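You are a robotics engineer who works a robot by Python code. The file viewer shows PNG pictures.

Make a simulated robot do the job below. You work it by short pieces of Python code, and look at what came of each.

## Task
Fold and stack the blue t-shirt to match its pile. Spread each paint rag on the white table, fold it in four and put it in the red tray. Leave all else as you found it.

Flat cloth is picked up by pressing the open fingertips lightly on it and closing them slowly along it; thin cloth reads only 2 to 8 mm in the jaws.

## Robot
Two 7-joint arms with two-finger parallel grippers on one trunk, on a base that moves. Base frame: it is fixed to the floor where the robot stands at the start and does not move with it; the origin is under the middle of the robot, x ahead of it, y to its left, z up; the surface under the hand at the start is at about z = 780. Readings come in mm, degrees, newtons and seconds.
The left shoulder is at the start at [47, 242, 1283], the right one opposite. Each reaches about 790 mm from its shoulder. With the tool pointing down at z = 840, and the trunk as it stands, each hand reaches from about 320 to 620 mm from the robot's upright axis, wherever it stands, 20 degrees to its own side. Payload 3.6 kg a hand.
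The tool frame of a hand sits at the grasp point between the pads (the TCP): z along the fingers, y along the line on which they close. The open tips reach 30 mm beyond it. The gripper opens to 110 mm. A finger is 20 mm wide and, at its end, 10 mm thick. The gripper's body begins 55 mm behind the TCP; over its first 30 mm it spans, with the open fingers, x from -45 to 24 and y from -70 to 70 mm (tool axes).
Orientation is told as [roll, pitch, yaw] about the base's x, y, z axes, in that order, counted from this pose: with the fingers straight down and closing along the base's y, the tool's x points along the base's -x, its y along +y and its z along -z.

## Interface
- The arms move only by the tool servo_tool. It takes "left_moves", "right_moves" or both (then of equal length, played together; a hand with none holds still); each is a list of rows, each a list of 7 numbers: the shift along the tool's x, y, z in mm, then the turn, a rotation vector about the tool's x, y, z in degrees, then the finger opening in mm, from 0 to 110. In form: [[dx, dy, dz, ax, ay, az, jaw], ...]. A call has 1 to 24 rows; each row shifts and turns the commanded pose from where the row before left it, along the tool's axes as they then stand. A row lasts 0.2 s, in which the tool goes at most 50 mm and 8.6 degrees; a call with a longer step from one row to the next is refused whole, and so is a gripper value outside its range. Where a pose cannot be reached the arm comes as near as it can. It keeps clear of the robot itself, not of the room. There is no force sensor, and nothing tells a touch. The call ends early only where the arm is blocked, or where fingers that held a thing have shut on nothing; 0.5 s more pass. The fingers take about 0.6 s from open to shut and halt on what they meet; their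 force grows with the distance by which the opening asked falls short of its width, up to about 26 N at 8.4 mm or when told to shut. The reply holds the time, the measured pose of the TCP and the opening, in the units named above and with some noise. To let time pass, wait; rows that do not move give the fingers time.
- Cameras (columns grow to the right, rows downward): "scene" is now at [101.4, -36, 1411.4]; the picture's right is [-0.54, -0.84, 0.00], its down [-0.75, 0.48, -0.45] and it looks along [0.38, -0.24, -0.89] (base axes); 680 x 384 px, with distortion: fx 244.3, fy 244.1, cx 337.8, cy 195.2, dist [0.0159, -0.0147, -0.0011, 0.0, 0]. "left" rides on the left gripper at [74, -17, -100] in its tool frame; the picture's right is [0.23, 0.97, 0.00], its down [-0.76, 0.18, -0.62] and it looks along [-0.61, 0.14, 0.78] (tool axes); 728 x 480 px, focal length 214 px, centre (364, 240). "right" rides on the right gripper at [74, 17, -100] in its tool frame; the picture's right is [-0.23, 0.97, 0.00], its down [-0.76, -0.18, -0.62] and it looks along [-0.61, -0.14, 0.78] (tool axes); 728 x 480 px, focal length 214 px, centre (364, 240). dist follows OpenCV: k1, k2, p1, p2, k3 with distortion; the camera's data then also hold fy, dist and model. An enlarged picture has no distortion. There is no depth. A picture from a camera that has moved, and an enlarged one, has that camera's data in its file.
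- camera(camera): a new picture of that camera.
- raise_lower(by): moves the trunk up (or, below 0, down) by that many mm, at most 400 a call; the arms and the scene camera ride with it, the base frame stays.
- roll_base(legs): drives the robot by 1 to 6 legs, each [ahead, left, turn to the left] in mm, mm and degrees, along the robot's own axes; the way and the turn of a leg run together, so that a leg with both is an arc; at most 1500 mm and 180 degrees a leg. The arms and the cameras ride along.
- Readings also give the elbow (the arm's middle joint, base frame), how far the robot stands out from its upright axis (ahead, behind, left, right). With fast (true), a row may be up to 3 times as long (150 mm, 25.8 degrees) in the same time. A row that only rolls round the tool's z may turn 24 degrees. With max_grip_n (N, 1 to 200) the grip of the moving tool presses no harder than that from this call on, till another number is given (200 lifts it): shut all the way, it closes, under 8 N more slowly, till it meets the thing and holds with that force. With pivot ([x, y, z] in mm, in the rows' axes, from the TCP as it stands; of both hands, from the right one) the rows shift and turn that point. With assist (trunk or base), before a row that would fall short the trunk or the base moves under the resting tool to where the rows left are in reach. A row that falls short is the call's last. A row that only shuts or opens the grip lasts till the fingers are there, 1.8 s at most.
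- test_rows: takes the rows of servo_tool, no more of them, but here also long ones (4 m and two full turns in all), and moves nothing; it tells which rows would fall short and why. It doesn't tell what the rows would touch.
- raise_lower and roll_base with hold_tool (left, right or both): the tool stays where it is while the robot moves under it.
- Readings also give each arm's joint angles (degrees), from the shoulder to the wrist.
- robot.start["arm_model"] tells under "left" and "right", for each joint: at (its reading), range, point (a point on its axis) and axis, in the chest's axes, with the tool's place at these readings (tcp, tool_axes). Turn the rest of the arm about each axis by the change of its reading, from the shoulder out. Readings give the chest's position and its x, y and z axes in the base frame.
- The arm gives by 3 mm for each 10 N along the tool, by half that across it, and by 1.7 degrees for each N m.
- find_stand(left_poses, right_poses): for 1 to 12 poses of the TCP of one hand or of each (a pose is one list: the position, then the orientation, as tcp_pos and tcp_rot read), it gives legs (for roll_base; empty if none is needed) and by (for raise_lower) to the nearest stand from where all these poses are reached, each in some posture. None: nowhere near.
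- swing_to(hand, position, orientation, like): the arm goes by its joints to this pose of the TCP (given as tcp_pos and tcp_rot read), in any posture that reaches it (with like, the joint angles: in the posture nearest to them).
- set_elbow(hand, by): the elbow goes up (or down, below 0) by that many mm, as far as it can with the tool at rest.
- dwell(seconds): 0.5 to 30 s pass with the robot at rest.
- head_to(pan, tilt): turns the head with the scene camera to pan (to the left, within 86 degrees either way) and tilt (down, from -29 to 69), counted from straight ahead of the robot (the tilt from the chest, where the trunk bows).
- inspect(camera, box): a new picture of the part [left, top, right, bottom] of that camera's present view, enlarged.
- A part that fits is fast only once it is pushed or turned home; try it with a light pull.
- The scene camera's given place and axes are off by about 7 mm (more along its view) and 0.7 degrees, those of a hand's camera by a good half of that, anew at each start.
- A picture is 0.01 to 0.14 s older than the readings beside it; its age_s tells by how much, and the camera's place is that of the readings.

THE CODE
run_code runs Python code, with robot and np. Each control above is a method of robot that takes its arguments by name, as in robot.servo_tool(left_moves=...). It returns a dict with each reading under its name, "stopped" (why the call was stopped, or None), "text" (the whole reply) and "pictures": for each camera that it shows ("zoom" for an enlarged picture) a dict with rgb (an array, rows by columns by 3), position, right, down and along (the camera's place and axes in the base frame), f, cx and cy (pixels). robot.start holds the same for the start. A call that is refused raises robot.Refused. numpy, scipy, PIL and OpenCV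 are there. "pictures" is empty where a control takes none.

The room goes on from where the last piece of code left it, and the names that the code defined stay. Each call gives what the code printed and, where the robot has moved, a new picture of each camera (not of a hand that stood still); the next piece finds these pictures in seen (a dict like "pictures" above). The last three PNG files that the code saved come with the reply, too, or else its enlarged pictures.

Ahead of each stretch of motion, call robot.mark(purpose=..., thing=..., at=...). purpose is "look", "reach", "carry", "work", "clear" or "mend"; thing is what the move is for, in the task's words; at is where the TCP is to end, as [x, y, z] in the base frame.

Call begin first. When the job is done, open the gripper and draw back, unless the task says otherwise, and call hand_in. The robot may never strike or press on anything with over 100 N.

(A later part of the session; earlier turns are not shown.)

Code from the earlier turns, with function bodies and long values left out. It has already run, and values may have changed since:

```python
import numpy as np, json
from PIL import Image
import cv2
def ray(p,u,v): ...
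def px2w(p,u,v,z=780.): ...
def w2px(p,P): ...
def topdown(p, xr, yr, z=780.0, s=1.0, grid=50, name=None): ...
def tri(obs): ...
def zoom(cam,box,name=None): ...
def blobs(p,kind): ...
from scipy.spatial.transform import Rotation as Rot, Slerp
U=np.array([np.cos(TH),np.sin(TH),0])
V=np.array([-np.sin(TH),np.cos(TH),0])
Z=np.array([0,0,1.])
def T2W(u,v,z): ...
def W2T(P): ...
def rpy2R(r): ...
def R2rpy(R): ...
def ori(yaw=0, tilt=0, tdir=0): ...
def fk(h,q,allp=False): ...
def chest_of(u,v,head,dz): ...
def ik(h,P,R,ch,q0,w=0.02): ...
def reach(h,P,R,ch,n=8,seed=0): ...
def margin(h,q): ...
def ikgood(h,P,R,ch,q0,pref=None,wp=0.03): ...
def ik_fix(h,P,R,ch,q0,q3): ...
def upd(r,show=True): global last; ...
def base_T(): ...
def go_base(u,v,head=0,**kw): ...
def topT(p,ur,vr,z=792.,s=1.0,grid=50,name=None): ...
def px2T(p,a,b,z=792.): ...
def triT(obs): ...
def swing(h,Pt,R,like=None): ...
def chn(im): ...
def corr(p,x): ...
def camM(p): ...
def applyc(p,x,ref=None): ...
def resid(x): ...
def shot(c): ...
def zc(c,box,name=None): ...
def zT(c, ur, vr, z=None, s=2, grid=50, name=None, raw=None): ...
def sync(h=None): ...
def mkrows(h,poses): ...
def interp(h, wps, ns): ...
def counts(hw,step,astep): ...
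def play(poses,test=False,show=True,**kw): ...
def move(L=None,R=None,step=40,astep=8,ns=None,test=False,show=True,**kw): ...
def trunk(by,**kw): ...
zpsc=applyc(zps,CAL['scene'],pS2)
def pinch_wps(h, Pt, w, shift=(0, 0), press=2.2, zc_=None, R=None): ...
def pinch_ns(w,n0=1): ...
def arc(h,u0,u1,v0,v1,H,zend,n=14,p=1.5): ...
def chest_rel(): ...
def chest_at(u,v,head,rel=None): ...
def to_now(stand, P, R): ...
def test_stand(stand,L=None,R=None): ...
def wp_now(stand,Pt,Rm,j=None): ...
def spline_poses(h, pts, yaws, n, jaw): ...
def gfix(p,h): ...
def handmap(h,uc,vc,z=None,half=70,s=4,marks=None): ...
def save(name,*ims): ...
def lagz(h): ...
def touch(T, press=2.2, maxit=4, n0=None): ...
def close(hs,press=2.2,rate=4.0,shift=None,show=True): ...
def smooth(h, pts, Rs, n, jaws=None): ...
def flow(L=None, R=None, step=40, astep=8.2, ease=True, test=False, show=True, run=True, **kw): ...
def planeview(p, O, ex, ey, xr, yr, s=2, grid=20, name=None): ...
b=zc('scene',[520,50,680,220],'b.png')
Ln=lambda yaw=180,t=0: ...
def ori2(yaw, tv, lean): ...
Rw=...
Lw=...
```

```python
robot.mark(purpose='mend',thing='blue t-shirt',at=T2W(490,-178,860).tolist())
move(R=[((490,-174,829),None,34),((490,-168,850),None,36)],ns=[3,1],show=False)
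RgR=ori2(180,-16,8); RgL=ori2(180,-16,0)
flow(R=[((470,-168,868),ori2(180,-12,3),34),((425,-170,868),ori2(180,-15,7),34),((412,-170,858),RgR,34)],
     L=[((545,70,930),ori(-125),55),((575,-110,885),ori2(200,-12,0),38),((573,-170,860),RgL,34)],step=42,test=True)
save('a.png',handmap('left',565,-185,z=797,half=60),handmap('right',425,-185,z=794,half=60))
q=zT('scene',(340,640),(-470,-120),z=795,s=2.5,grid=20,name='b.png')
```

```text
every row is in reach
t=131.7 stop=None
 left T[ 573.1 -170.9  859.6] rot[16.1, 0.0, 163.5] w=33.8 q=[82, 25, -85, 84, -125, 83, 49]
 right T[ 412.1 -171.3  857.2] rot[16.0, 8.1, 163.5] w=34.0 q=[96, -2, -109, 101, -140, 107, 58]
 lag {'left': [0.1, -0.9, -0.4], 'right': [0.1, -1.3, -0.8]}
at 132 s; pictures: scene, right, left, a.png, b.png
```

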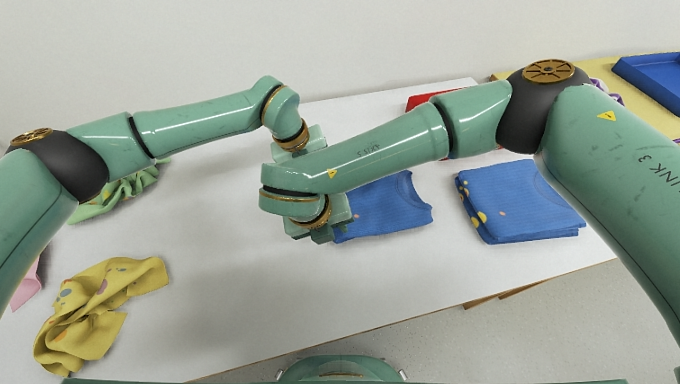

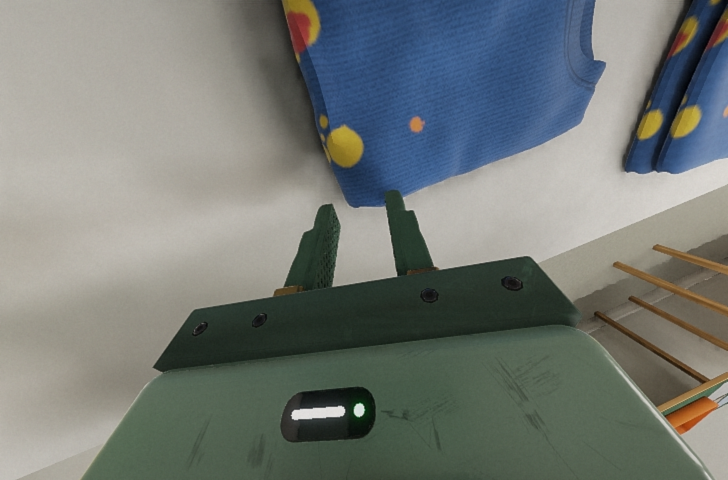

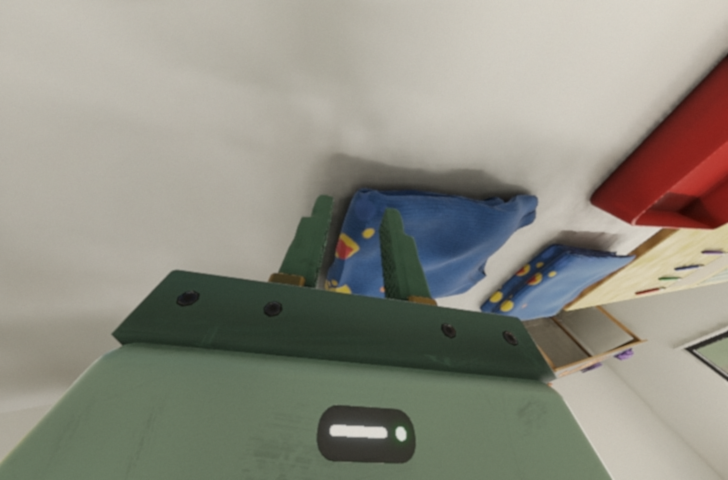

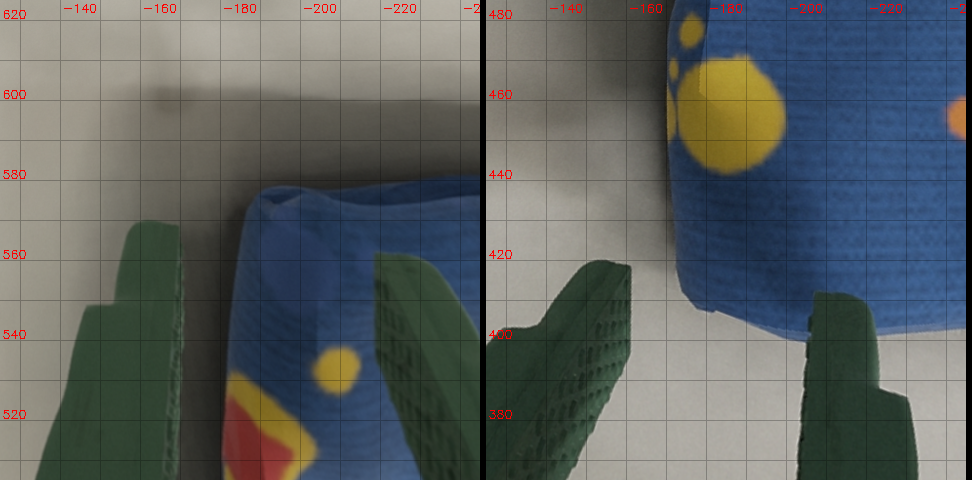

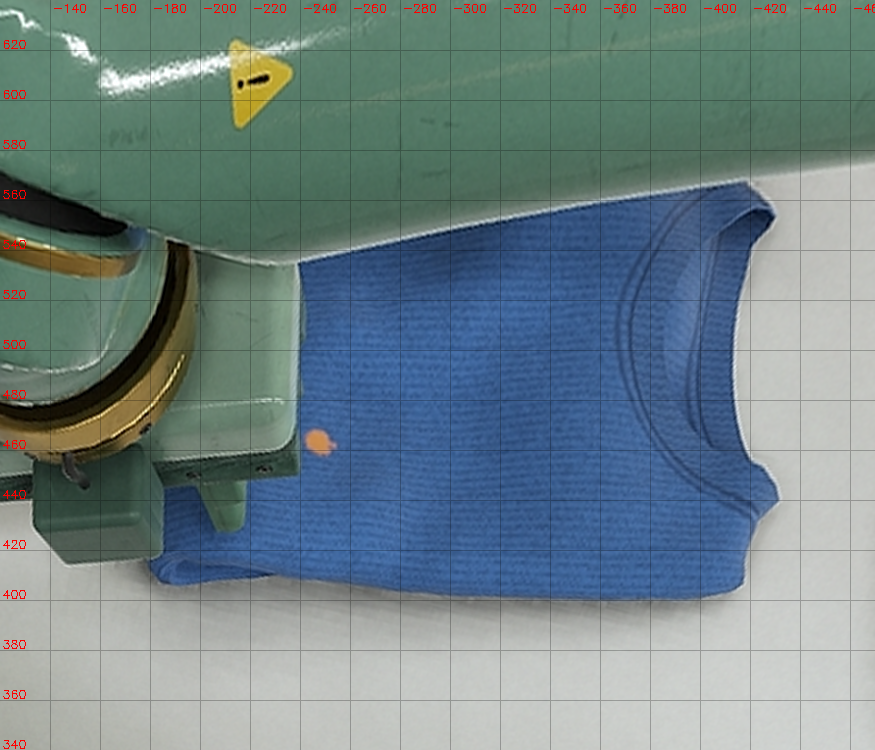

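```python
robot.mark(purpose='reach',thing='blue t-shirt',at=T2W(490,-180,818).tolist())
RgR=ori2(177,-16,10); RgL=ori2(177,-16,0)
touch({'left':(565,-186,819.5,RgL,34),'right':(414,-173.5,817.5,RgR,34)},press=1.8)
close(['left','right'],press=1.6,rate=3.5,shift={'left':(-0.6,-12,3.2),'right':(-0.6,-12,3.2)})
a=zc('right',[250,110,480,290],'a.png'); b=zc('left',[250,110,480,290],'b.png')
```

```text
z {'left': 819.2, 'right': 816.3} lag {'left': np.float64(1.9), 'right': np.float64(1.0)}
z {'left': 819.2, 'right': 816.2} lag {'left': np.float64(1.9), 'right': np.float64(2.4)}
t=136.0 stop=None
 left T[ 564.4 -198.3  822.1] rot[16.2, -0.1, 160.3] w=8.6 q=[78, 19, -86, 77, -126, 80, 46]
 right T[ 413.4 -185.9  818. ] rot[15.9, 10.1, 160.4] w=7.8 q=[92, 0, -113, 99, -144, 104, 63]
 lag {'left': [-0.0, -0.3, 0.4], 'right': [0.0, -0.4, -0.7]}
at 136 s; pictures: scene, right, left, a.png, b.png
```

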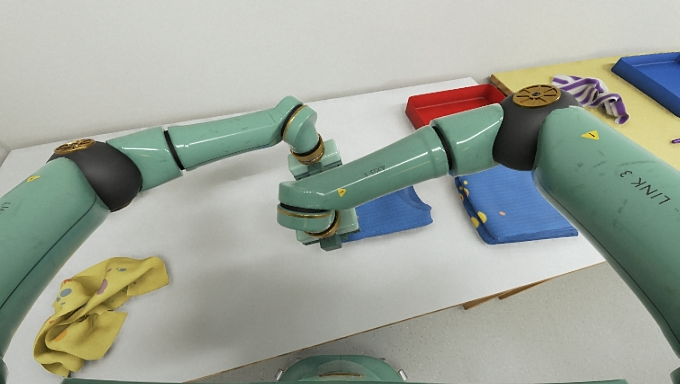

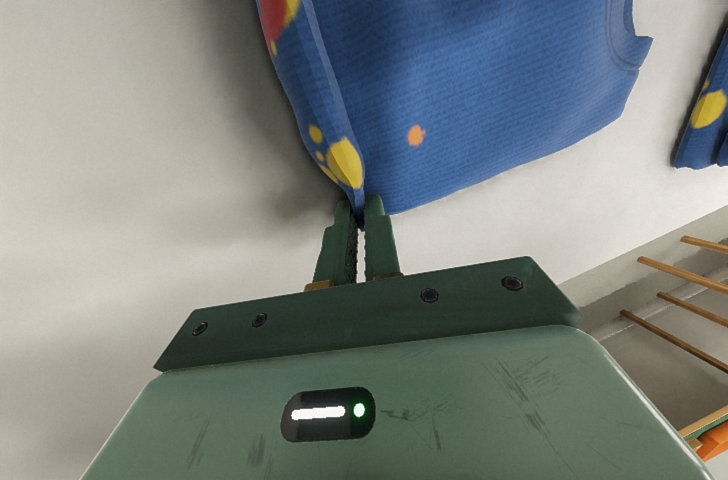

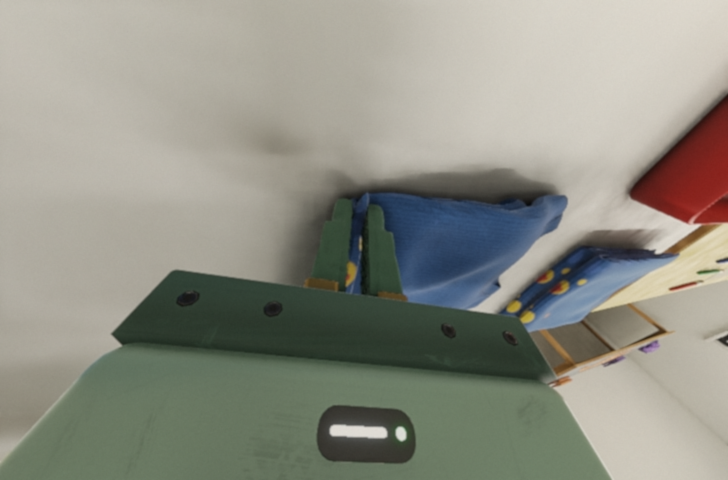

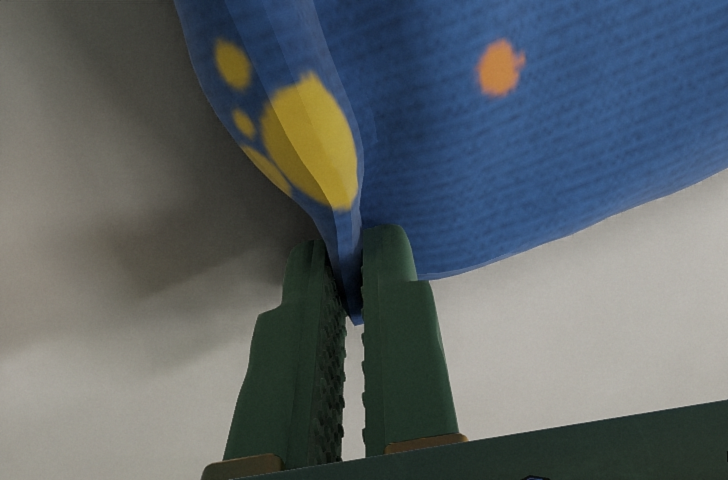

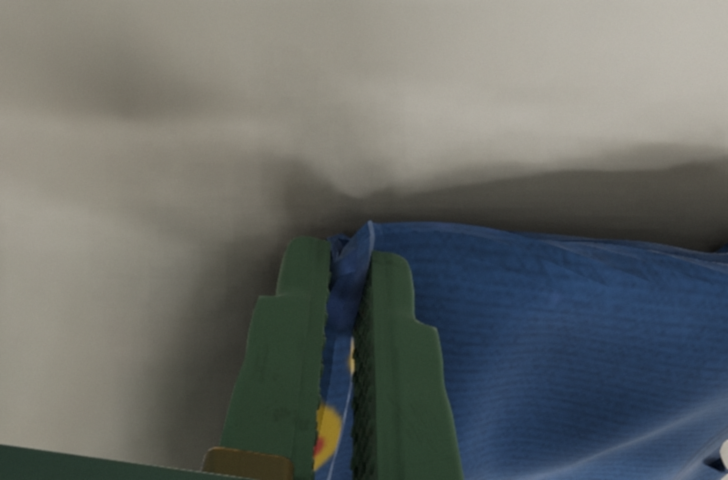

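```python
robot.mark(purpose='carry',thing='blue t-shirt',at=T2W(416,-515,855).tolist())
def pair(uc,vc,z,ang,sep,tv=0,j=0):
    # both hands on a line through (uc,vc); ang = turn of that line from the u axis; z = finger tip height in the right hand's terms
    d=np.array([np.cos(np.radians(ang)),np.sin(np.radians(ang)),0]); out=[]
    for h,sg,lean,dz in (('left',1,0,2.8),('right',-1,10,0)):
        Rm=ori2(180+ang,tv,lean); tip=np.array([uc,vc,z+dz])+sg*d*sep/2
        out.append((tuple(tip-30*W2T(Rm[:,2])),Rm,j))
    return out
W=[pair(492,-208,830,-4.8,148,-14),pair(490,-235,910,-4.5,151,-6),pair(475,-275,1010,-4,153,0),pair(455,-300,1075,-3.5,153,0)]
flow(L=[w[0] for w in W],R=[w[1] for w in W],step=26,test=True)
b=zc('scene',[280,0,560,260],'b.png')
```

```text
every row is in reach
t=139.4 stop=None
 left T[ 531.1 -305.7 1108.2] rot[0.1, 0.1, 159.9] w=8.0 q=[118, -12, -93, 46, -114, 120, 28]
 right T[ 373.4 -295.7 1103.6] rot[0.0, 10.2, 160.0] w=7.4 q=[120, 36, -84, 126, -114, 114, 43]
 lag {'left': [-0.3, -1.0, 0.4], 'right': [-0.1, -0.7, -0.9]}
at 140 s; pictures: scene, right, left, b.png
```

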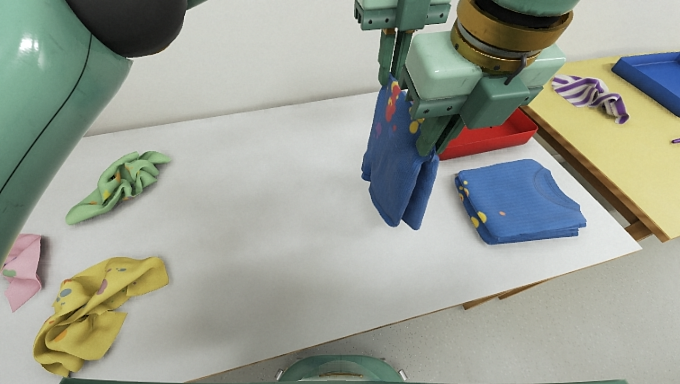

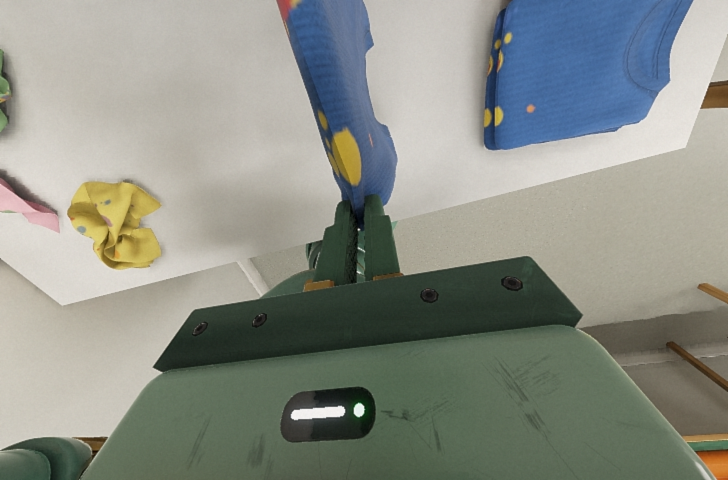

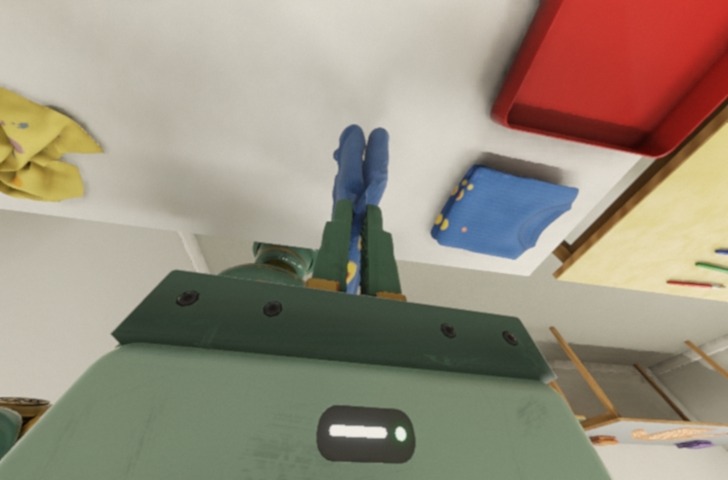

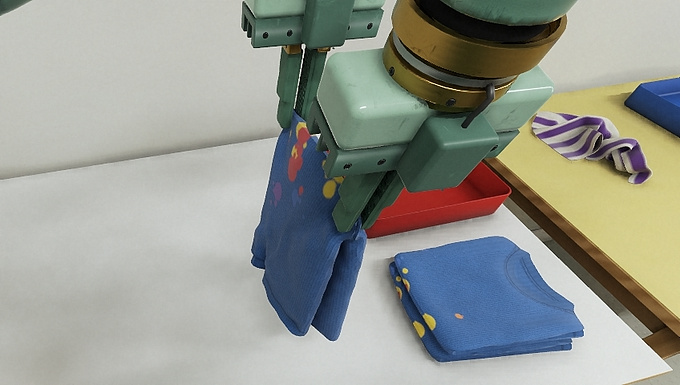

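```python
b=zc('scene',[345,70,465,240],'b.png')
planeview(b,(0,-262,0),(1,-0.061,0),(0,0,1),(330,590),(800,1120),s=2.5,name='a.png')
```

```text
at 140 s; pictures: b.png, a.png
```

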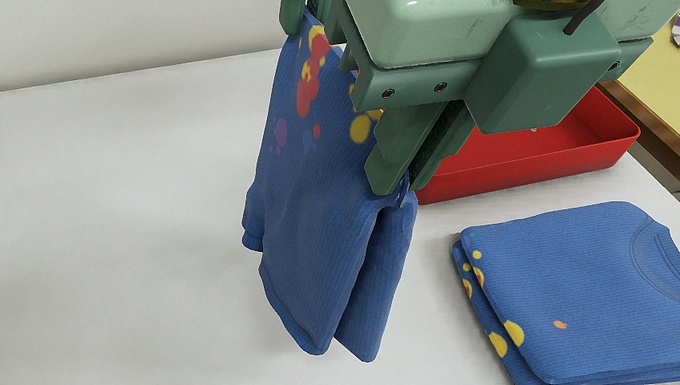

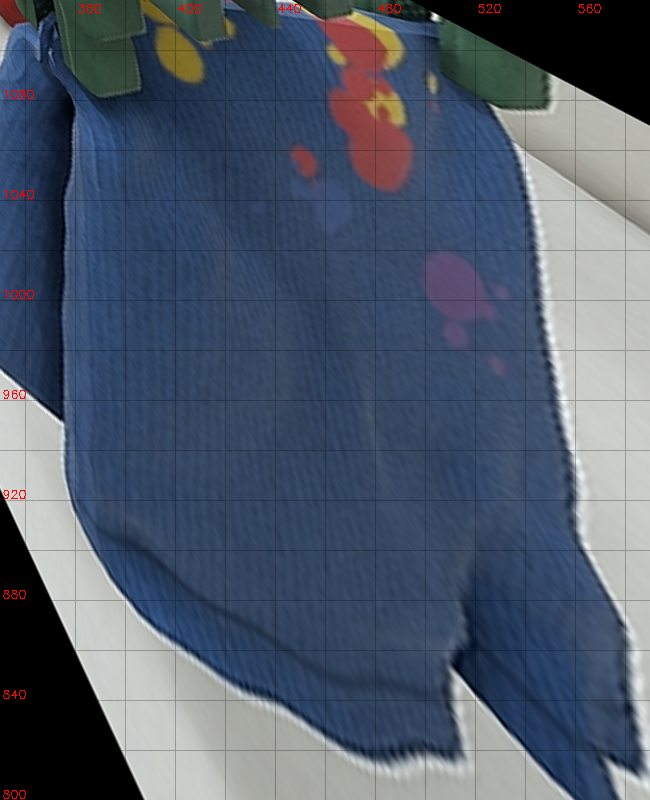

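```python
st=(0,-460,-28)
tgt=pair(404,-735,1098,-3.5,153,0)
wl=wp_now(st,tgt[0][0],tgt[0][1],0); wr=wp_now(st,tgt[1][0],tgt[1][1],0); print(np.round(wl[0]),np.round(wr[0]))
seq=[pair(404,-735,1098,-3.5,153,0),pair(404,-735,1060,-3.5,153,0),pair(411,-630,945,-3.5,153,0),pair(417,-535,840,-3.5,153,-8),pair(419,-500,850,-3.5,153,-8)]
test_stand(st,L=[(w[0][0],w[0][1]) for w in seq],R=[(w[1][0],w[1][1]) for w in seq])
```

```text
[ 558. -258. 1131.] [ 402. -285. 1128.]
every row is in reach
at 140 s; pictures: scene
```

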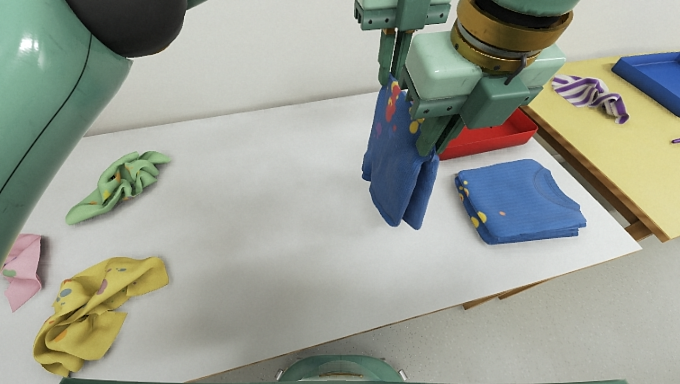

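```python
flow(L=[wl],R=[wr],step=22,astep=5,show=False)
go_base(*st); sync()
b=zc('scene',[330,0,560,260],'b.png')
```

```text
t=144.2 stop=None
 left T[ 473.5 -748.1 1130.7] rot[-0.2, 0.2, 160.0] w=7.8 q=[120, -4, -93, 51, -114, 123, 37]
 right T[ 315.9 -737.9 1127. ] rot[-0.1, 9.9, 160.0] w=7.4 q=[122, 33, -84, 117, -111, 113, 25]
base [  -3.6 -465.7  -27.7] [640.0, 290.0, 300.0, 450.0]
at 145 s; pictures: scene, right, left, b.png
```

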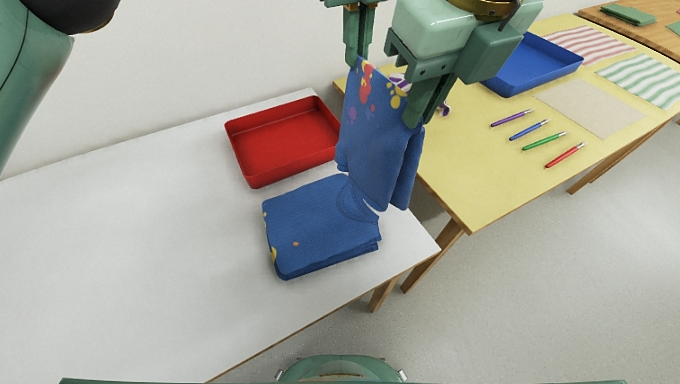

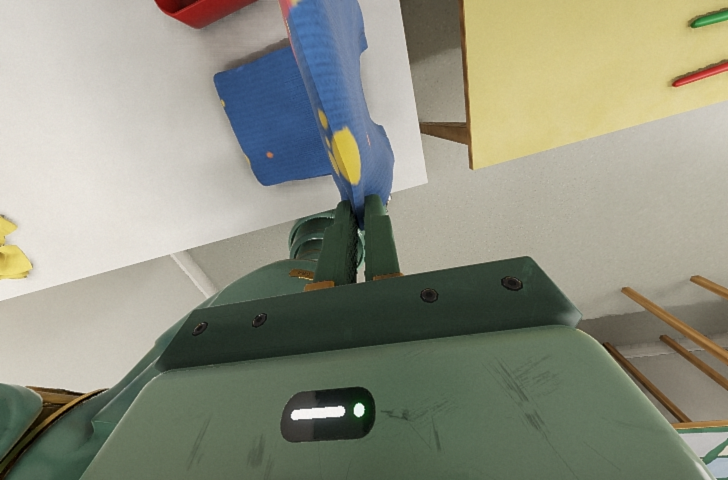

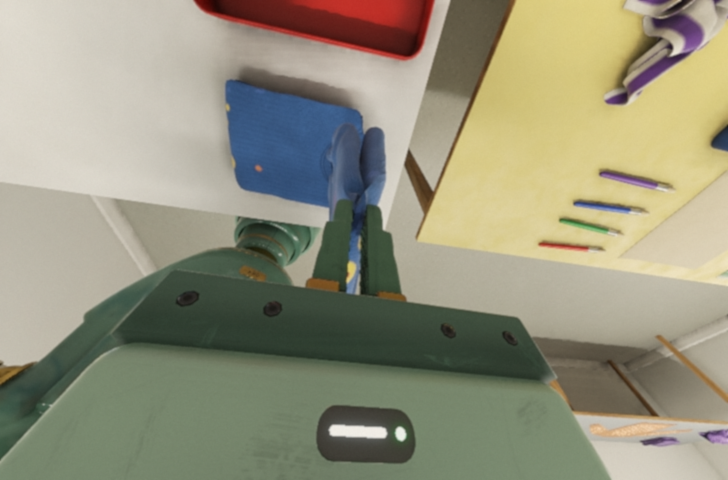

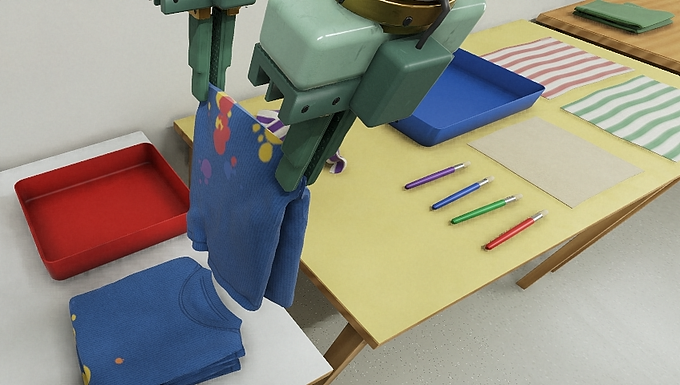

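```python
b=zc('scene',[315,45,445,225],'b.png')
i1=planeview(b,(0,-708,0),(1,-0.061,0),(0,0,1),(270,530),(800,1140),s=2.2)
q=zT('scene',(270,550),(-790,-470),z=819,s=2); i2=topT(q,(270,550),(-790,-470),819,2.2,20)
save('a.png',i1,i2)
```

```text
at 147 s; pictures: b.png, a.png
```

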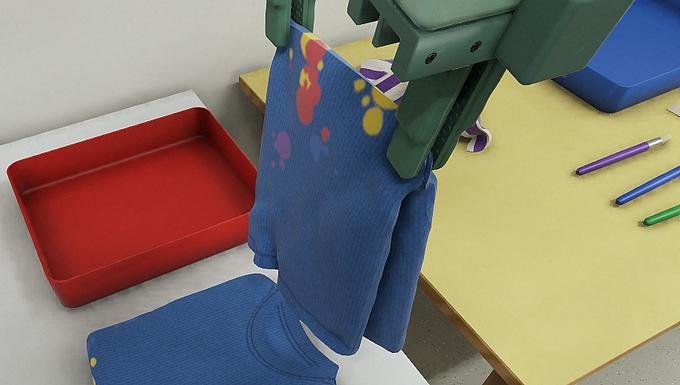

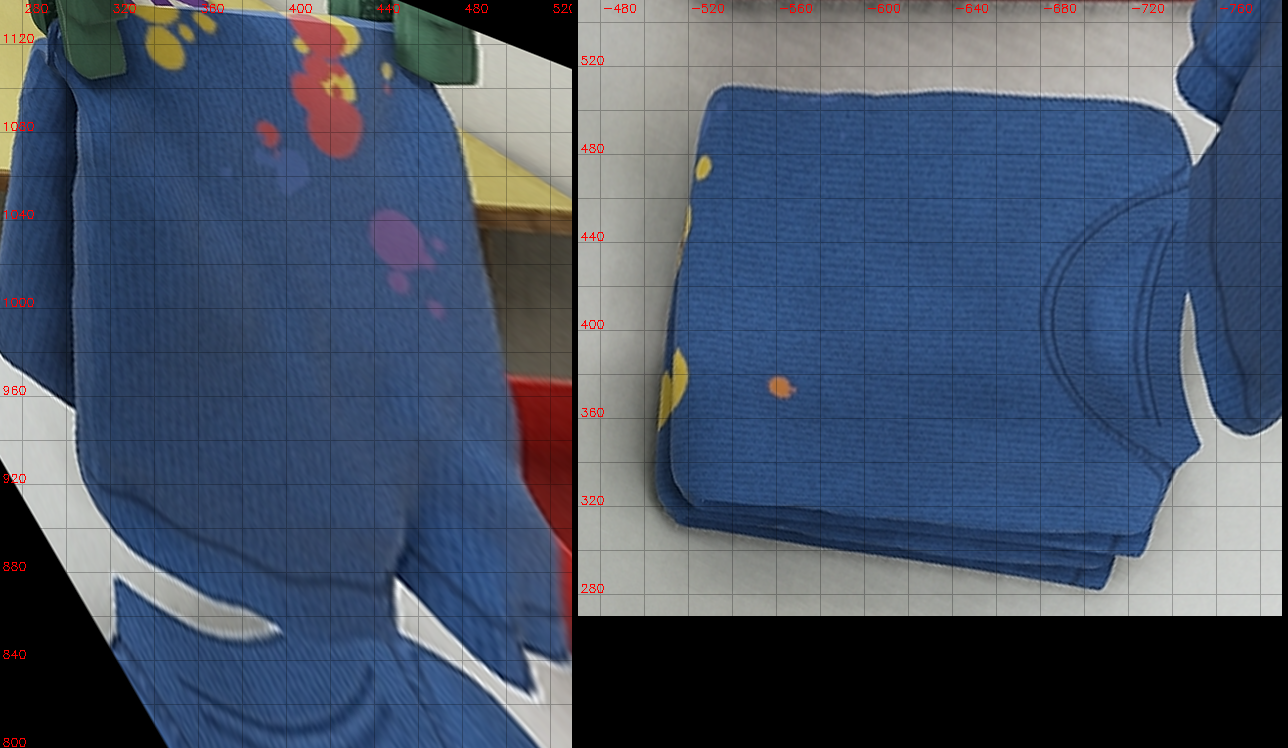

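```python
robot.mark(purpose='carry',thing='blue t-shirt',at=T2W(415,-527,870).tolist())
seq=[pair(403,-758,1066,-3.5,153),pair(404,-742,1036,-3.5,153),pair(405,-712,1010,-3.5,153),pair(409,-632,938,-3.5,153,-4),pair(413,-552,864,-3.5,153,-10),pair(414,-532,842,-3.5,153,-12)]
flow(L=[w[0] for w in seq],R=[w[1] for w in seq],step=22,test=True)
q=zT('scene',(270,550),(-790,-470),z=835,s=2.5,grid=20,name='a.png'); a=zc('right',[300,0,680,320],'b.png'); b=zc('left',[300,120,620,330],'c.png')
```

```text
every row is in reach
t=150.7 stop=None
 left T[ 490.7 -531.1  874.5] rot[11.9, -0.2, 160.1] w=7.8 q=[85, 48, -91, 112, -127, 84, 64]
 right T[ 332.8 -522.2  870.8] rot[11.6, 9.9, 159.9] w=7.4 q=[96, -16, -107, 99, -138, 105, 61]
 lag {'left': [-0.1, -0.7, 0.4], 'right': [-0.1, -1.4, -0.1]}
at 151 s; pictures: scene, right, left, a.png, b.png, c.png
```

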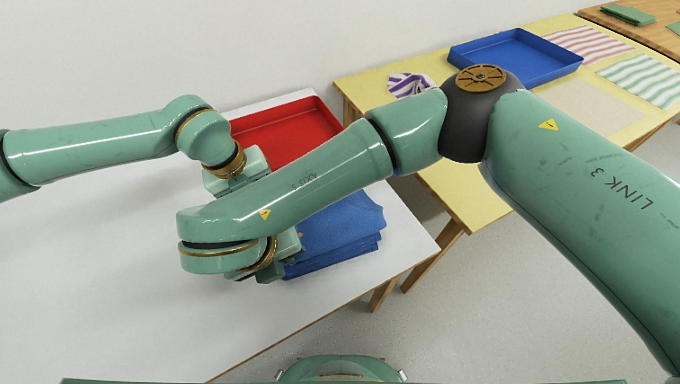

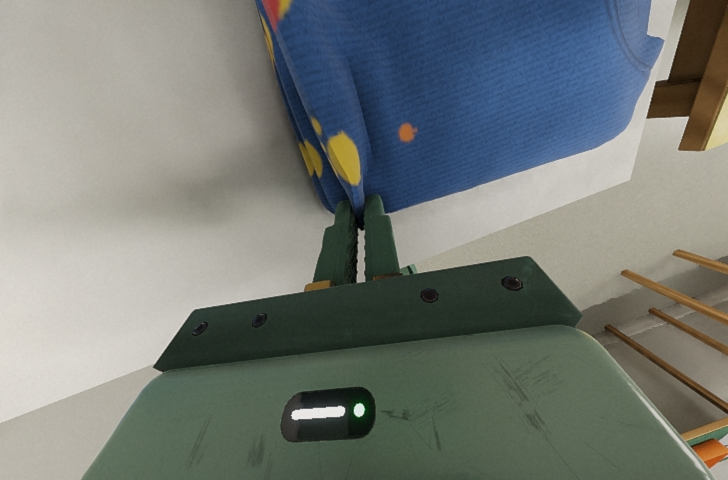

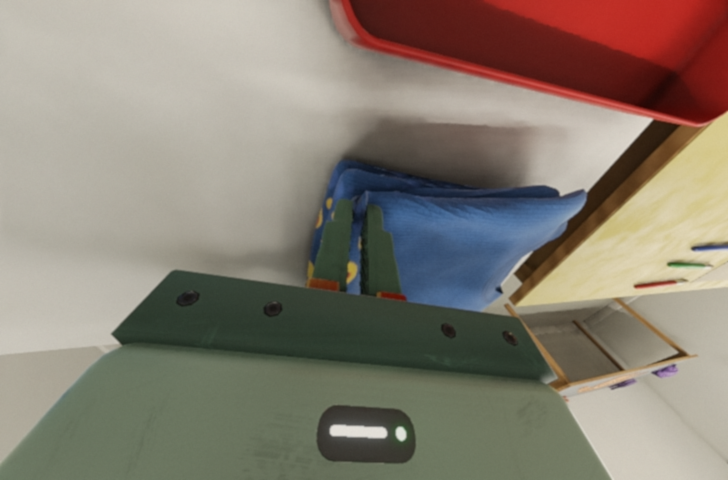

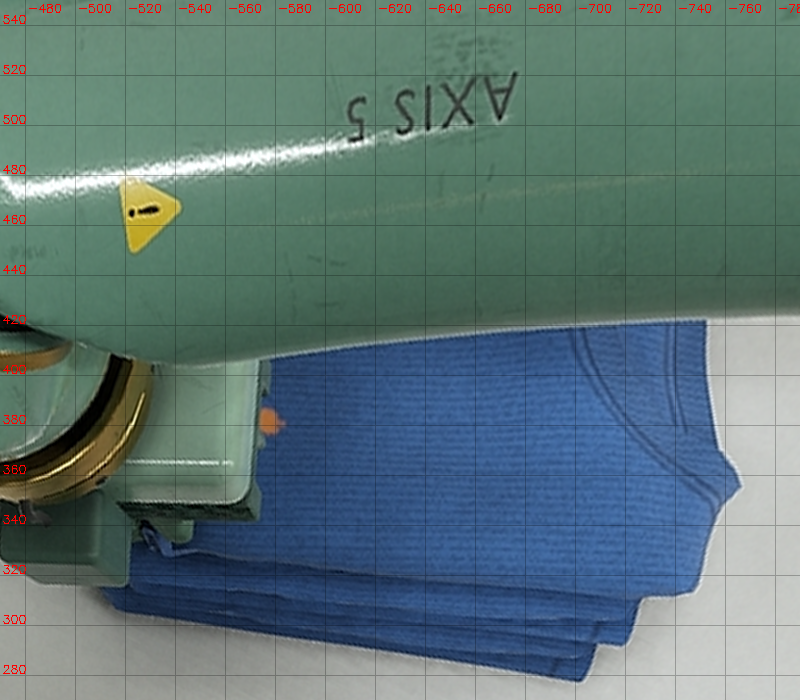

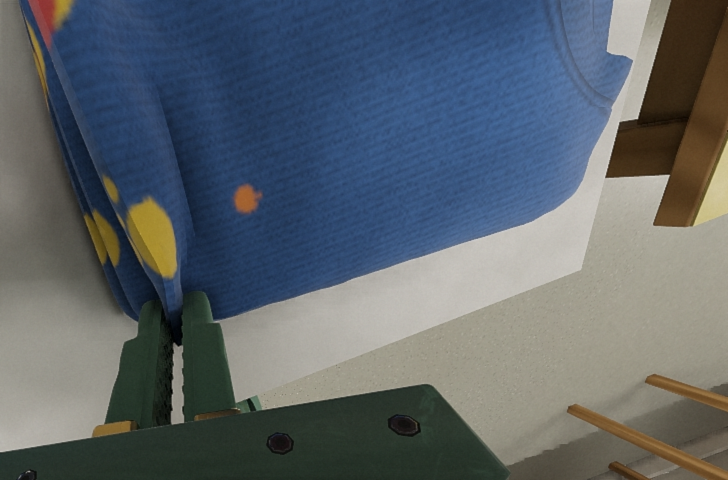

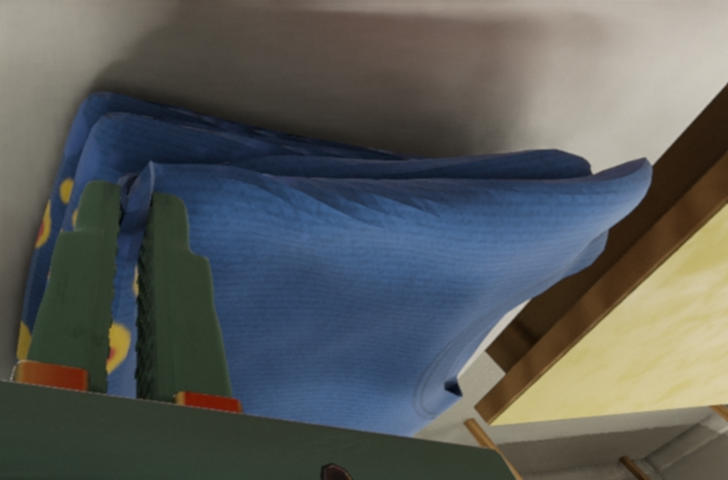

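```python
seq=[pair(411,-524,840,-3.5,153,-12)]
move(L=[w[0] for w in seq],R=[w[1] for w in seq],ns=[2],show=False)
robot.mark(purpose='clear',thing='blue t-shirt',at=T2W(411,-480,940).tolist())
seq=[pair(411,-519,842,-3.5,153,-10,30),pair(412,-503,850,-3.5,153,-3,40),pair(414,-495,880,-3.5,160,0,46)]
move(L=[w[0] for w in seq],R=[w[1] for w in seq],ns=[3,2,1],test=True)
move(L=[w[0] for w in seq],R=[w[1] for w in seq],ns=[3,2,1])
```

```text
every row is in reach
t=153.4 stop=None
 left T[ 492.7 -500.4  913. ] rot[0.0, 0.0, 159.8] w=45.8 q=[95, 47, -95, 113, -127, 100, 59]
 right T[ 328.8 -490.8  909.3] rot[0.2, 10.2, 160.1] w=46.5 q=[96, -12, -99, 104, -137, 101, 63]
 lag {'left': [-1.1, -0.5, 0.2], 'right': [-0.1, -1.0, -0.2]}
at 153 s; pictures: scene, right, left
```

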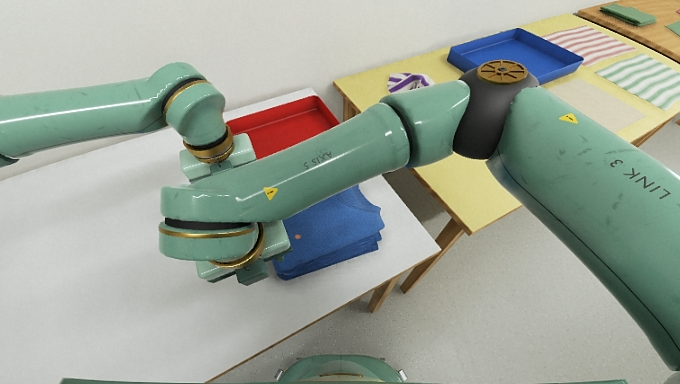

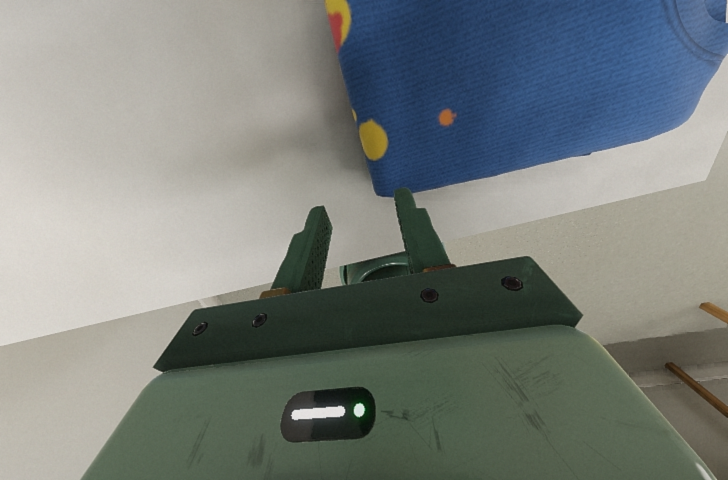

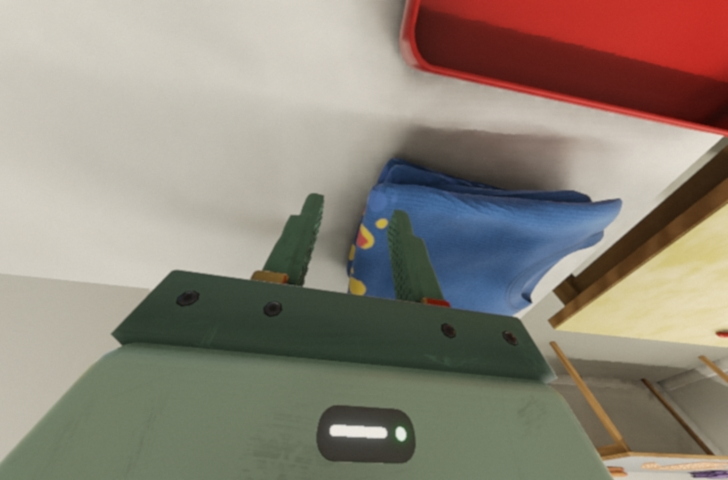

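```python
def rel(a,l,z,yaw=None,j=None):
    u,v,hd=base_T(); c,s=np.cos(np.radians(hd)),np.sin(np.radians(hd))
    return ((u+a*c-l*s,v+a*s+l*c,z),None if yaw is None else ori(yaw+hd),j)
robot.mark(purpose='clear',thing='blue t-shirt',at=T2W(*rel(450,-260,1000)[0]).tolist())
flow(L=[((497,-485,945),None,50),rel(470,270,1000,-90,56)],R=[((325,-510,950),ori(170),50),rel(450,-270,1000,90,56)],step=44,test=True)
q=zT('scene',(270,550),(-790,-470),z=838,s=2.5,grid=20,name='a.png',raw='b.png')
```

```text
every row is in reach
t=157.3 stop=None
 left T[ 538.  -445.5 1000.2] rot[-0.1, 0.0, -134.2] w=54.7 q=[100, 57, -85, 110, -127, 117, 105]
 right T[ 269.7 -915.1 1000.1] rot[-0.1, 0.0, 45.6] w=55.5 q=[94, 58, -77, 115, -132, 122, 105]
 lag {'left': [-0.1, -0.3, 0.2], 'right': [0.3, -1.1, 0.1]}
at 157 s; pictures: scene, right, left, b.png, a.png
```

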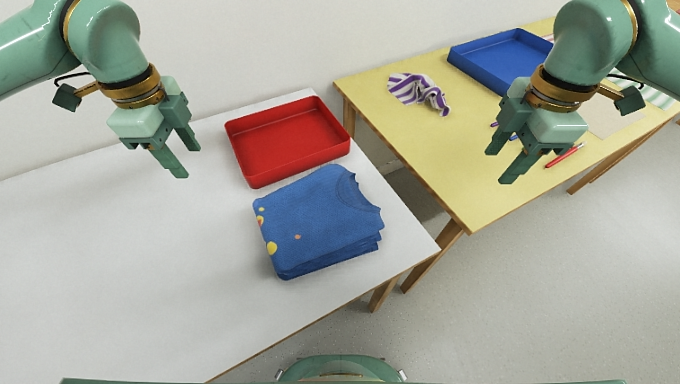

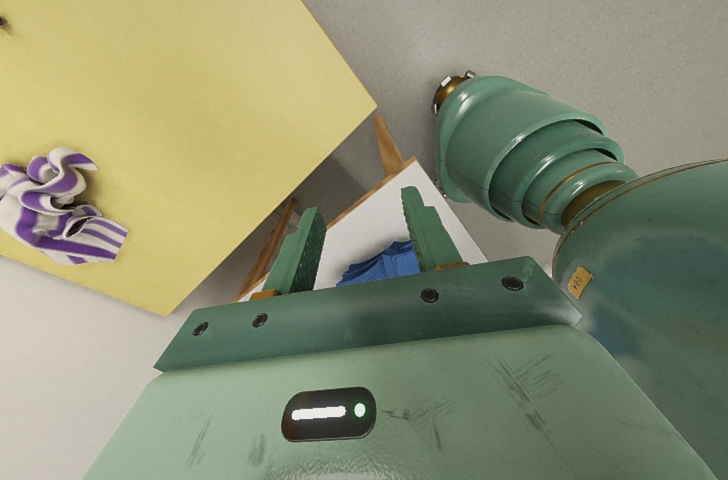

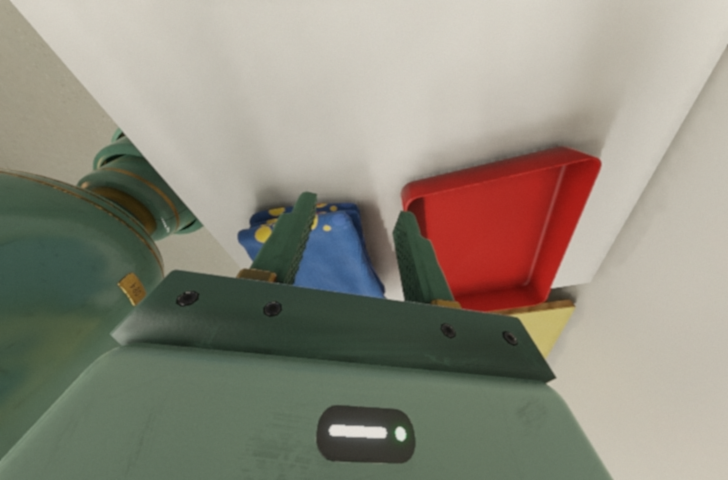

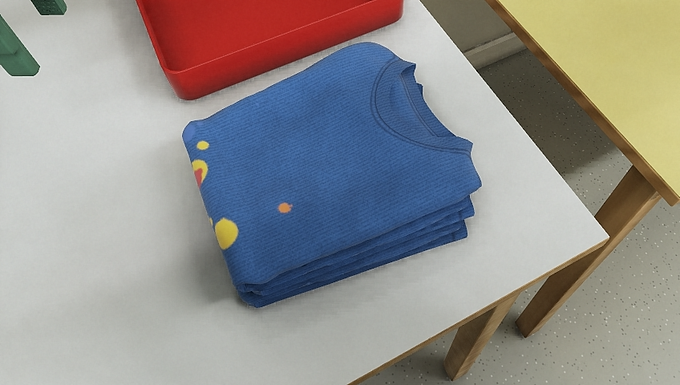

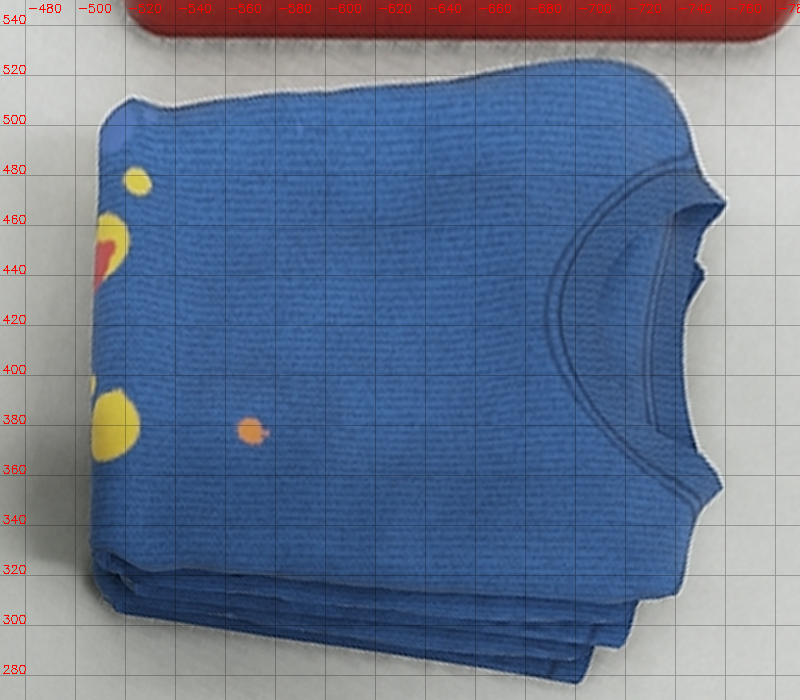

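```python
a=zc('right',[325,225,435,300],'a.png'); b=zc('left',[225,180,405,305],'b.png')
zs_=zc('scene',[215,85,400,290],'c.png'); zl_=zc('left',[385,135,615,320])
pSx=shot('scene'); pLx=shot('left')
print('orange',triT([(pSx,297.5,237),(zpsc,0,0)]) if 0 else '')
print('ysm',triT([(pSx,260.5,209),(pLx,333.5,208)]),'ybig',triT([(pSx,271.5,248),(pLx,263,233.5)]))
```

```text
orange 
ysm (array([ 482.9, -517.2,  825.9]), array([6.5, 6.5])) ybig (array([ 374.3, -514.7,  846.5]), array([0.8, 0.8]))
at 157 s; pictures: a.png, b.png, c.png
```

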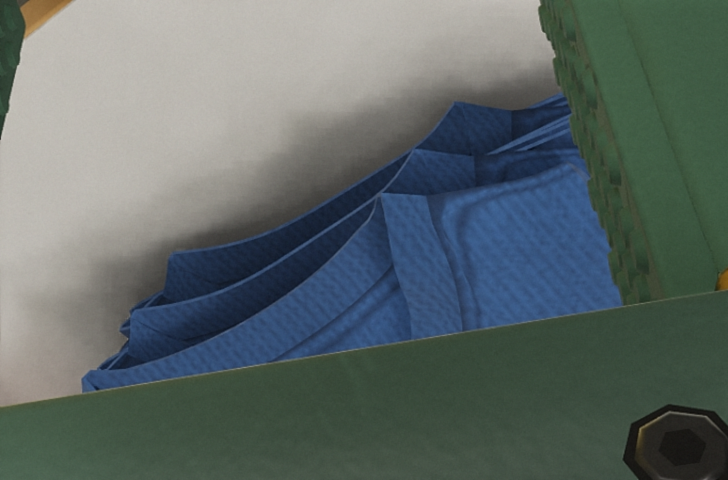

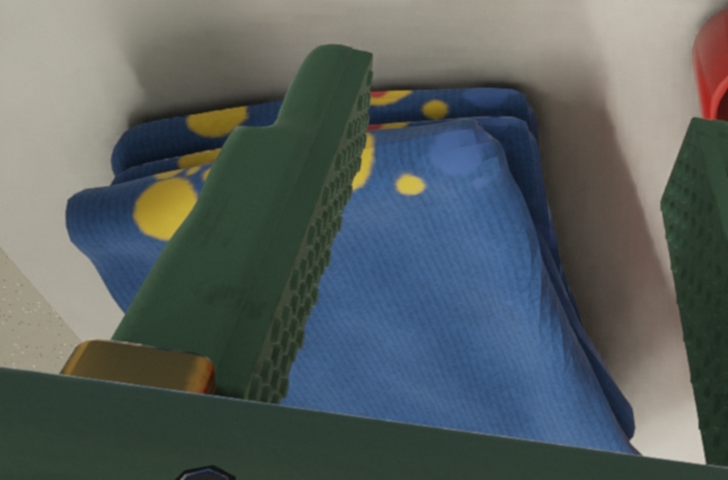

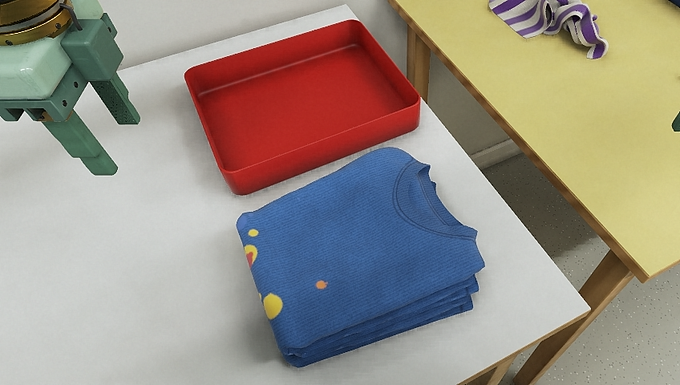

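```python
ims=[]
for z in (835,845):
    ims.append(np.vstack([topT(zs_,(510,830),(-820,-470),z,1.6,20),topT(zl_,(510,830),(-820,-470),z,1.6,20)]))
save('a.png',*ims)
```

```text
at 157 s; pictures: a.png
```

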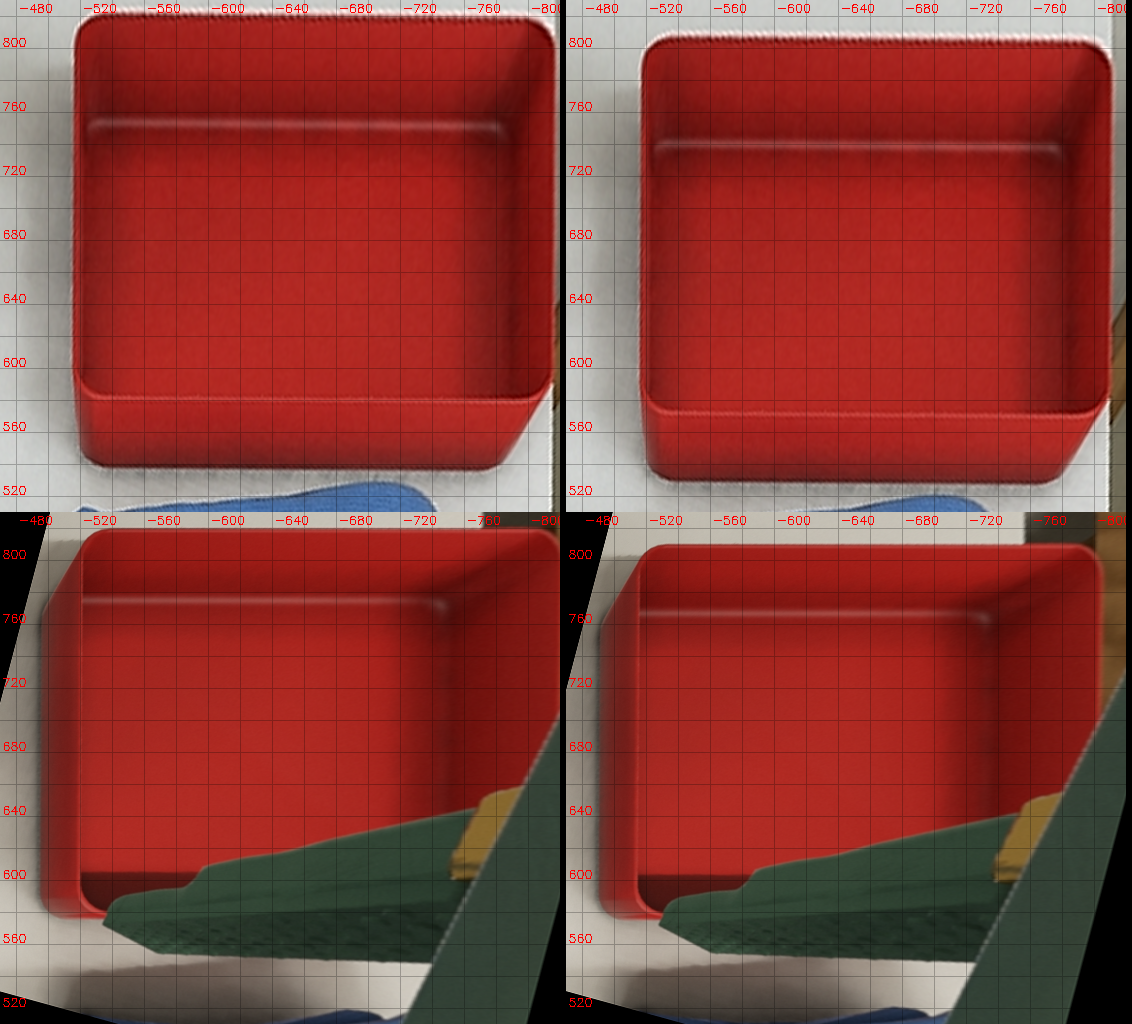

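```python
robot.mark(purpose='reach',thing='yellow paint rag',at=T2W(470,300,1000).tolist())
go_base(12,40,0); sync()
q=zT('scene',(300,560),(140,480),z=795,s=3,grid=20,name='a.png',raw='b.png')
```

```text
t=161.1 stop=None
 left T[ 490.6  317.5 1000.1] rot[-0.1, 0.0, -107.2] w=54.7 q=[100, 57, -85, 110, -127, 117, 105]
 right T[ 466.2 -222.4  999.9] rot[-0.2, 0.1, 72.9] w=55.5 q=[94, 58, -77, 115, -132, 122, 105]
base [17.8 53.4 -0.6] [520.0, 280.0, 550.0, 560.0]
at 161 s; pictures: scene, right, left, b.png, a.png
```

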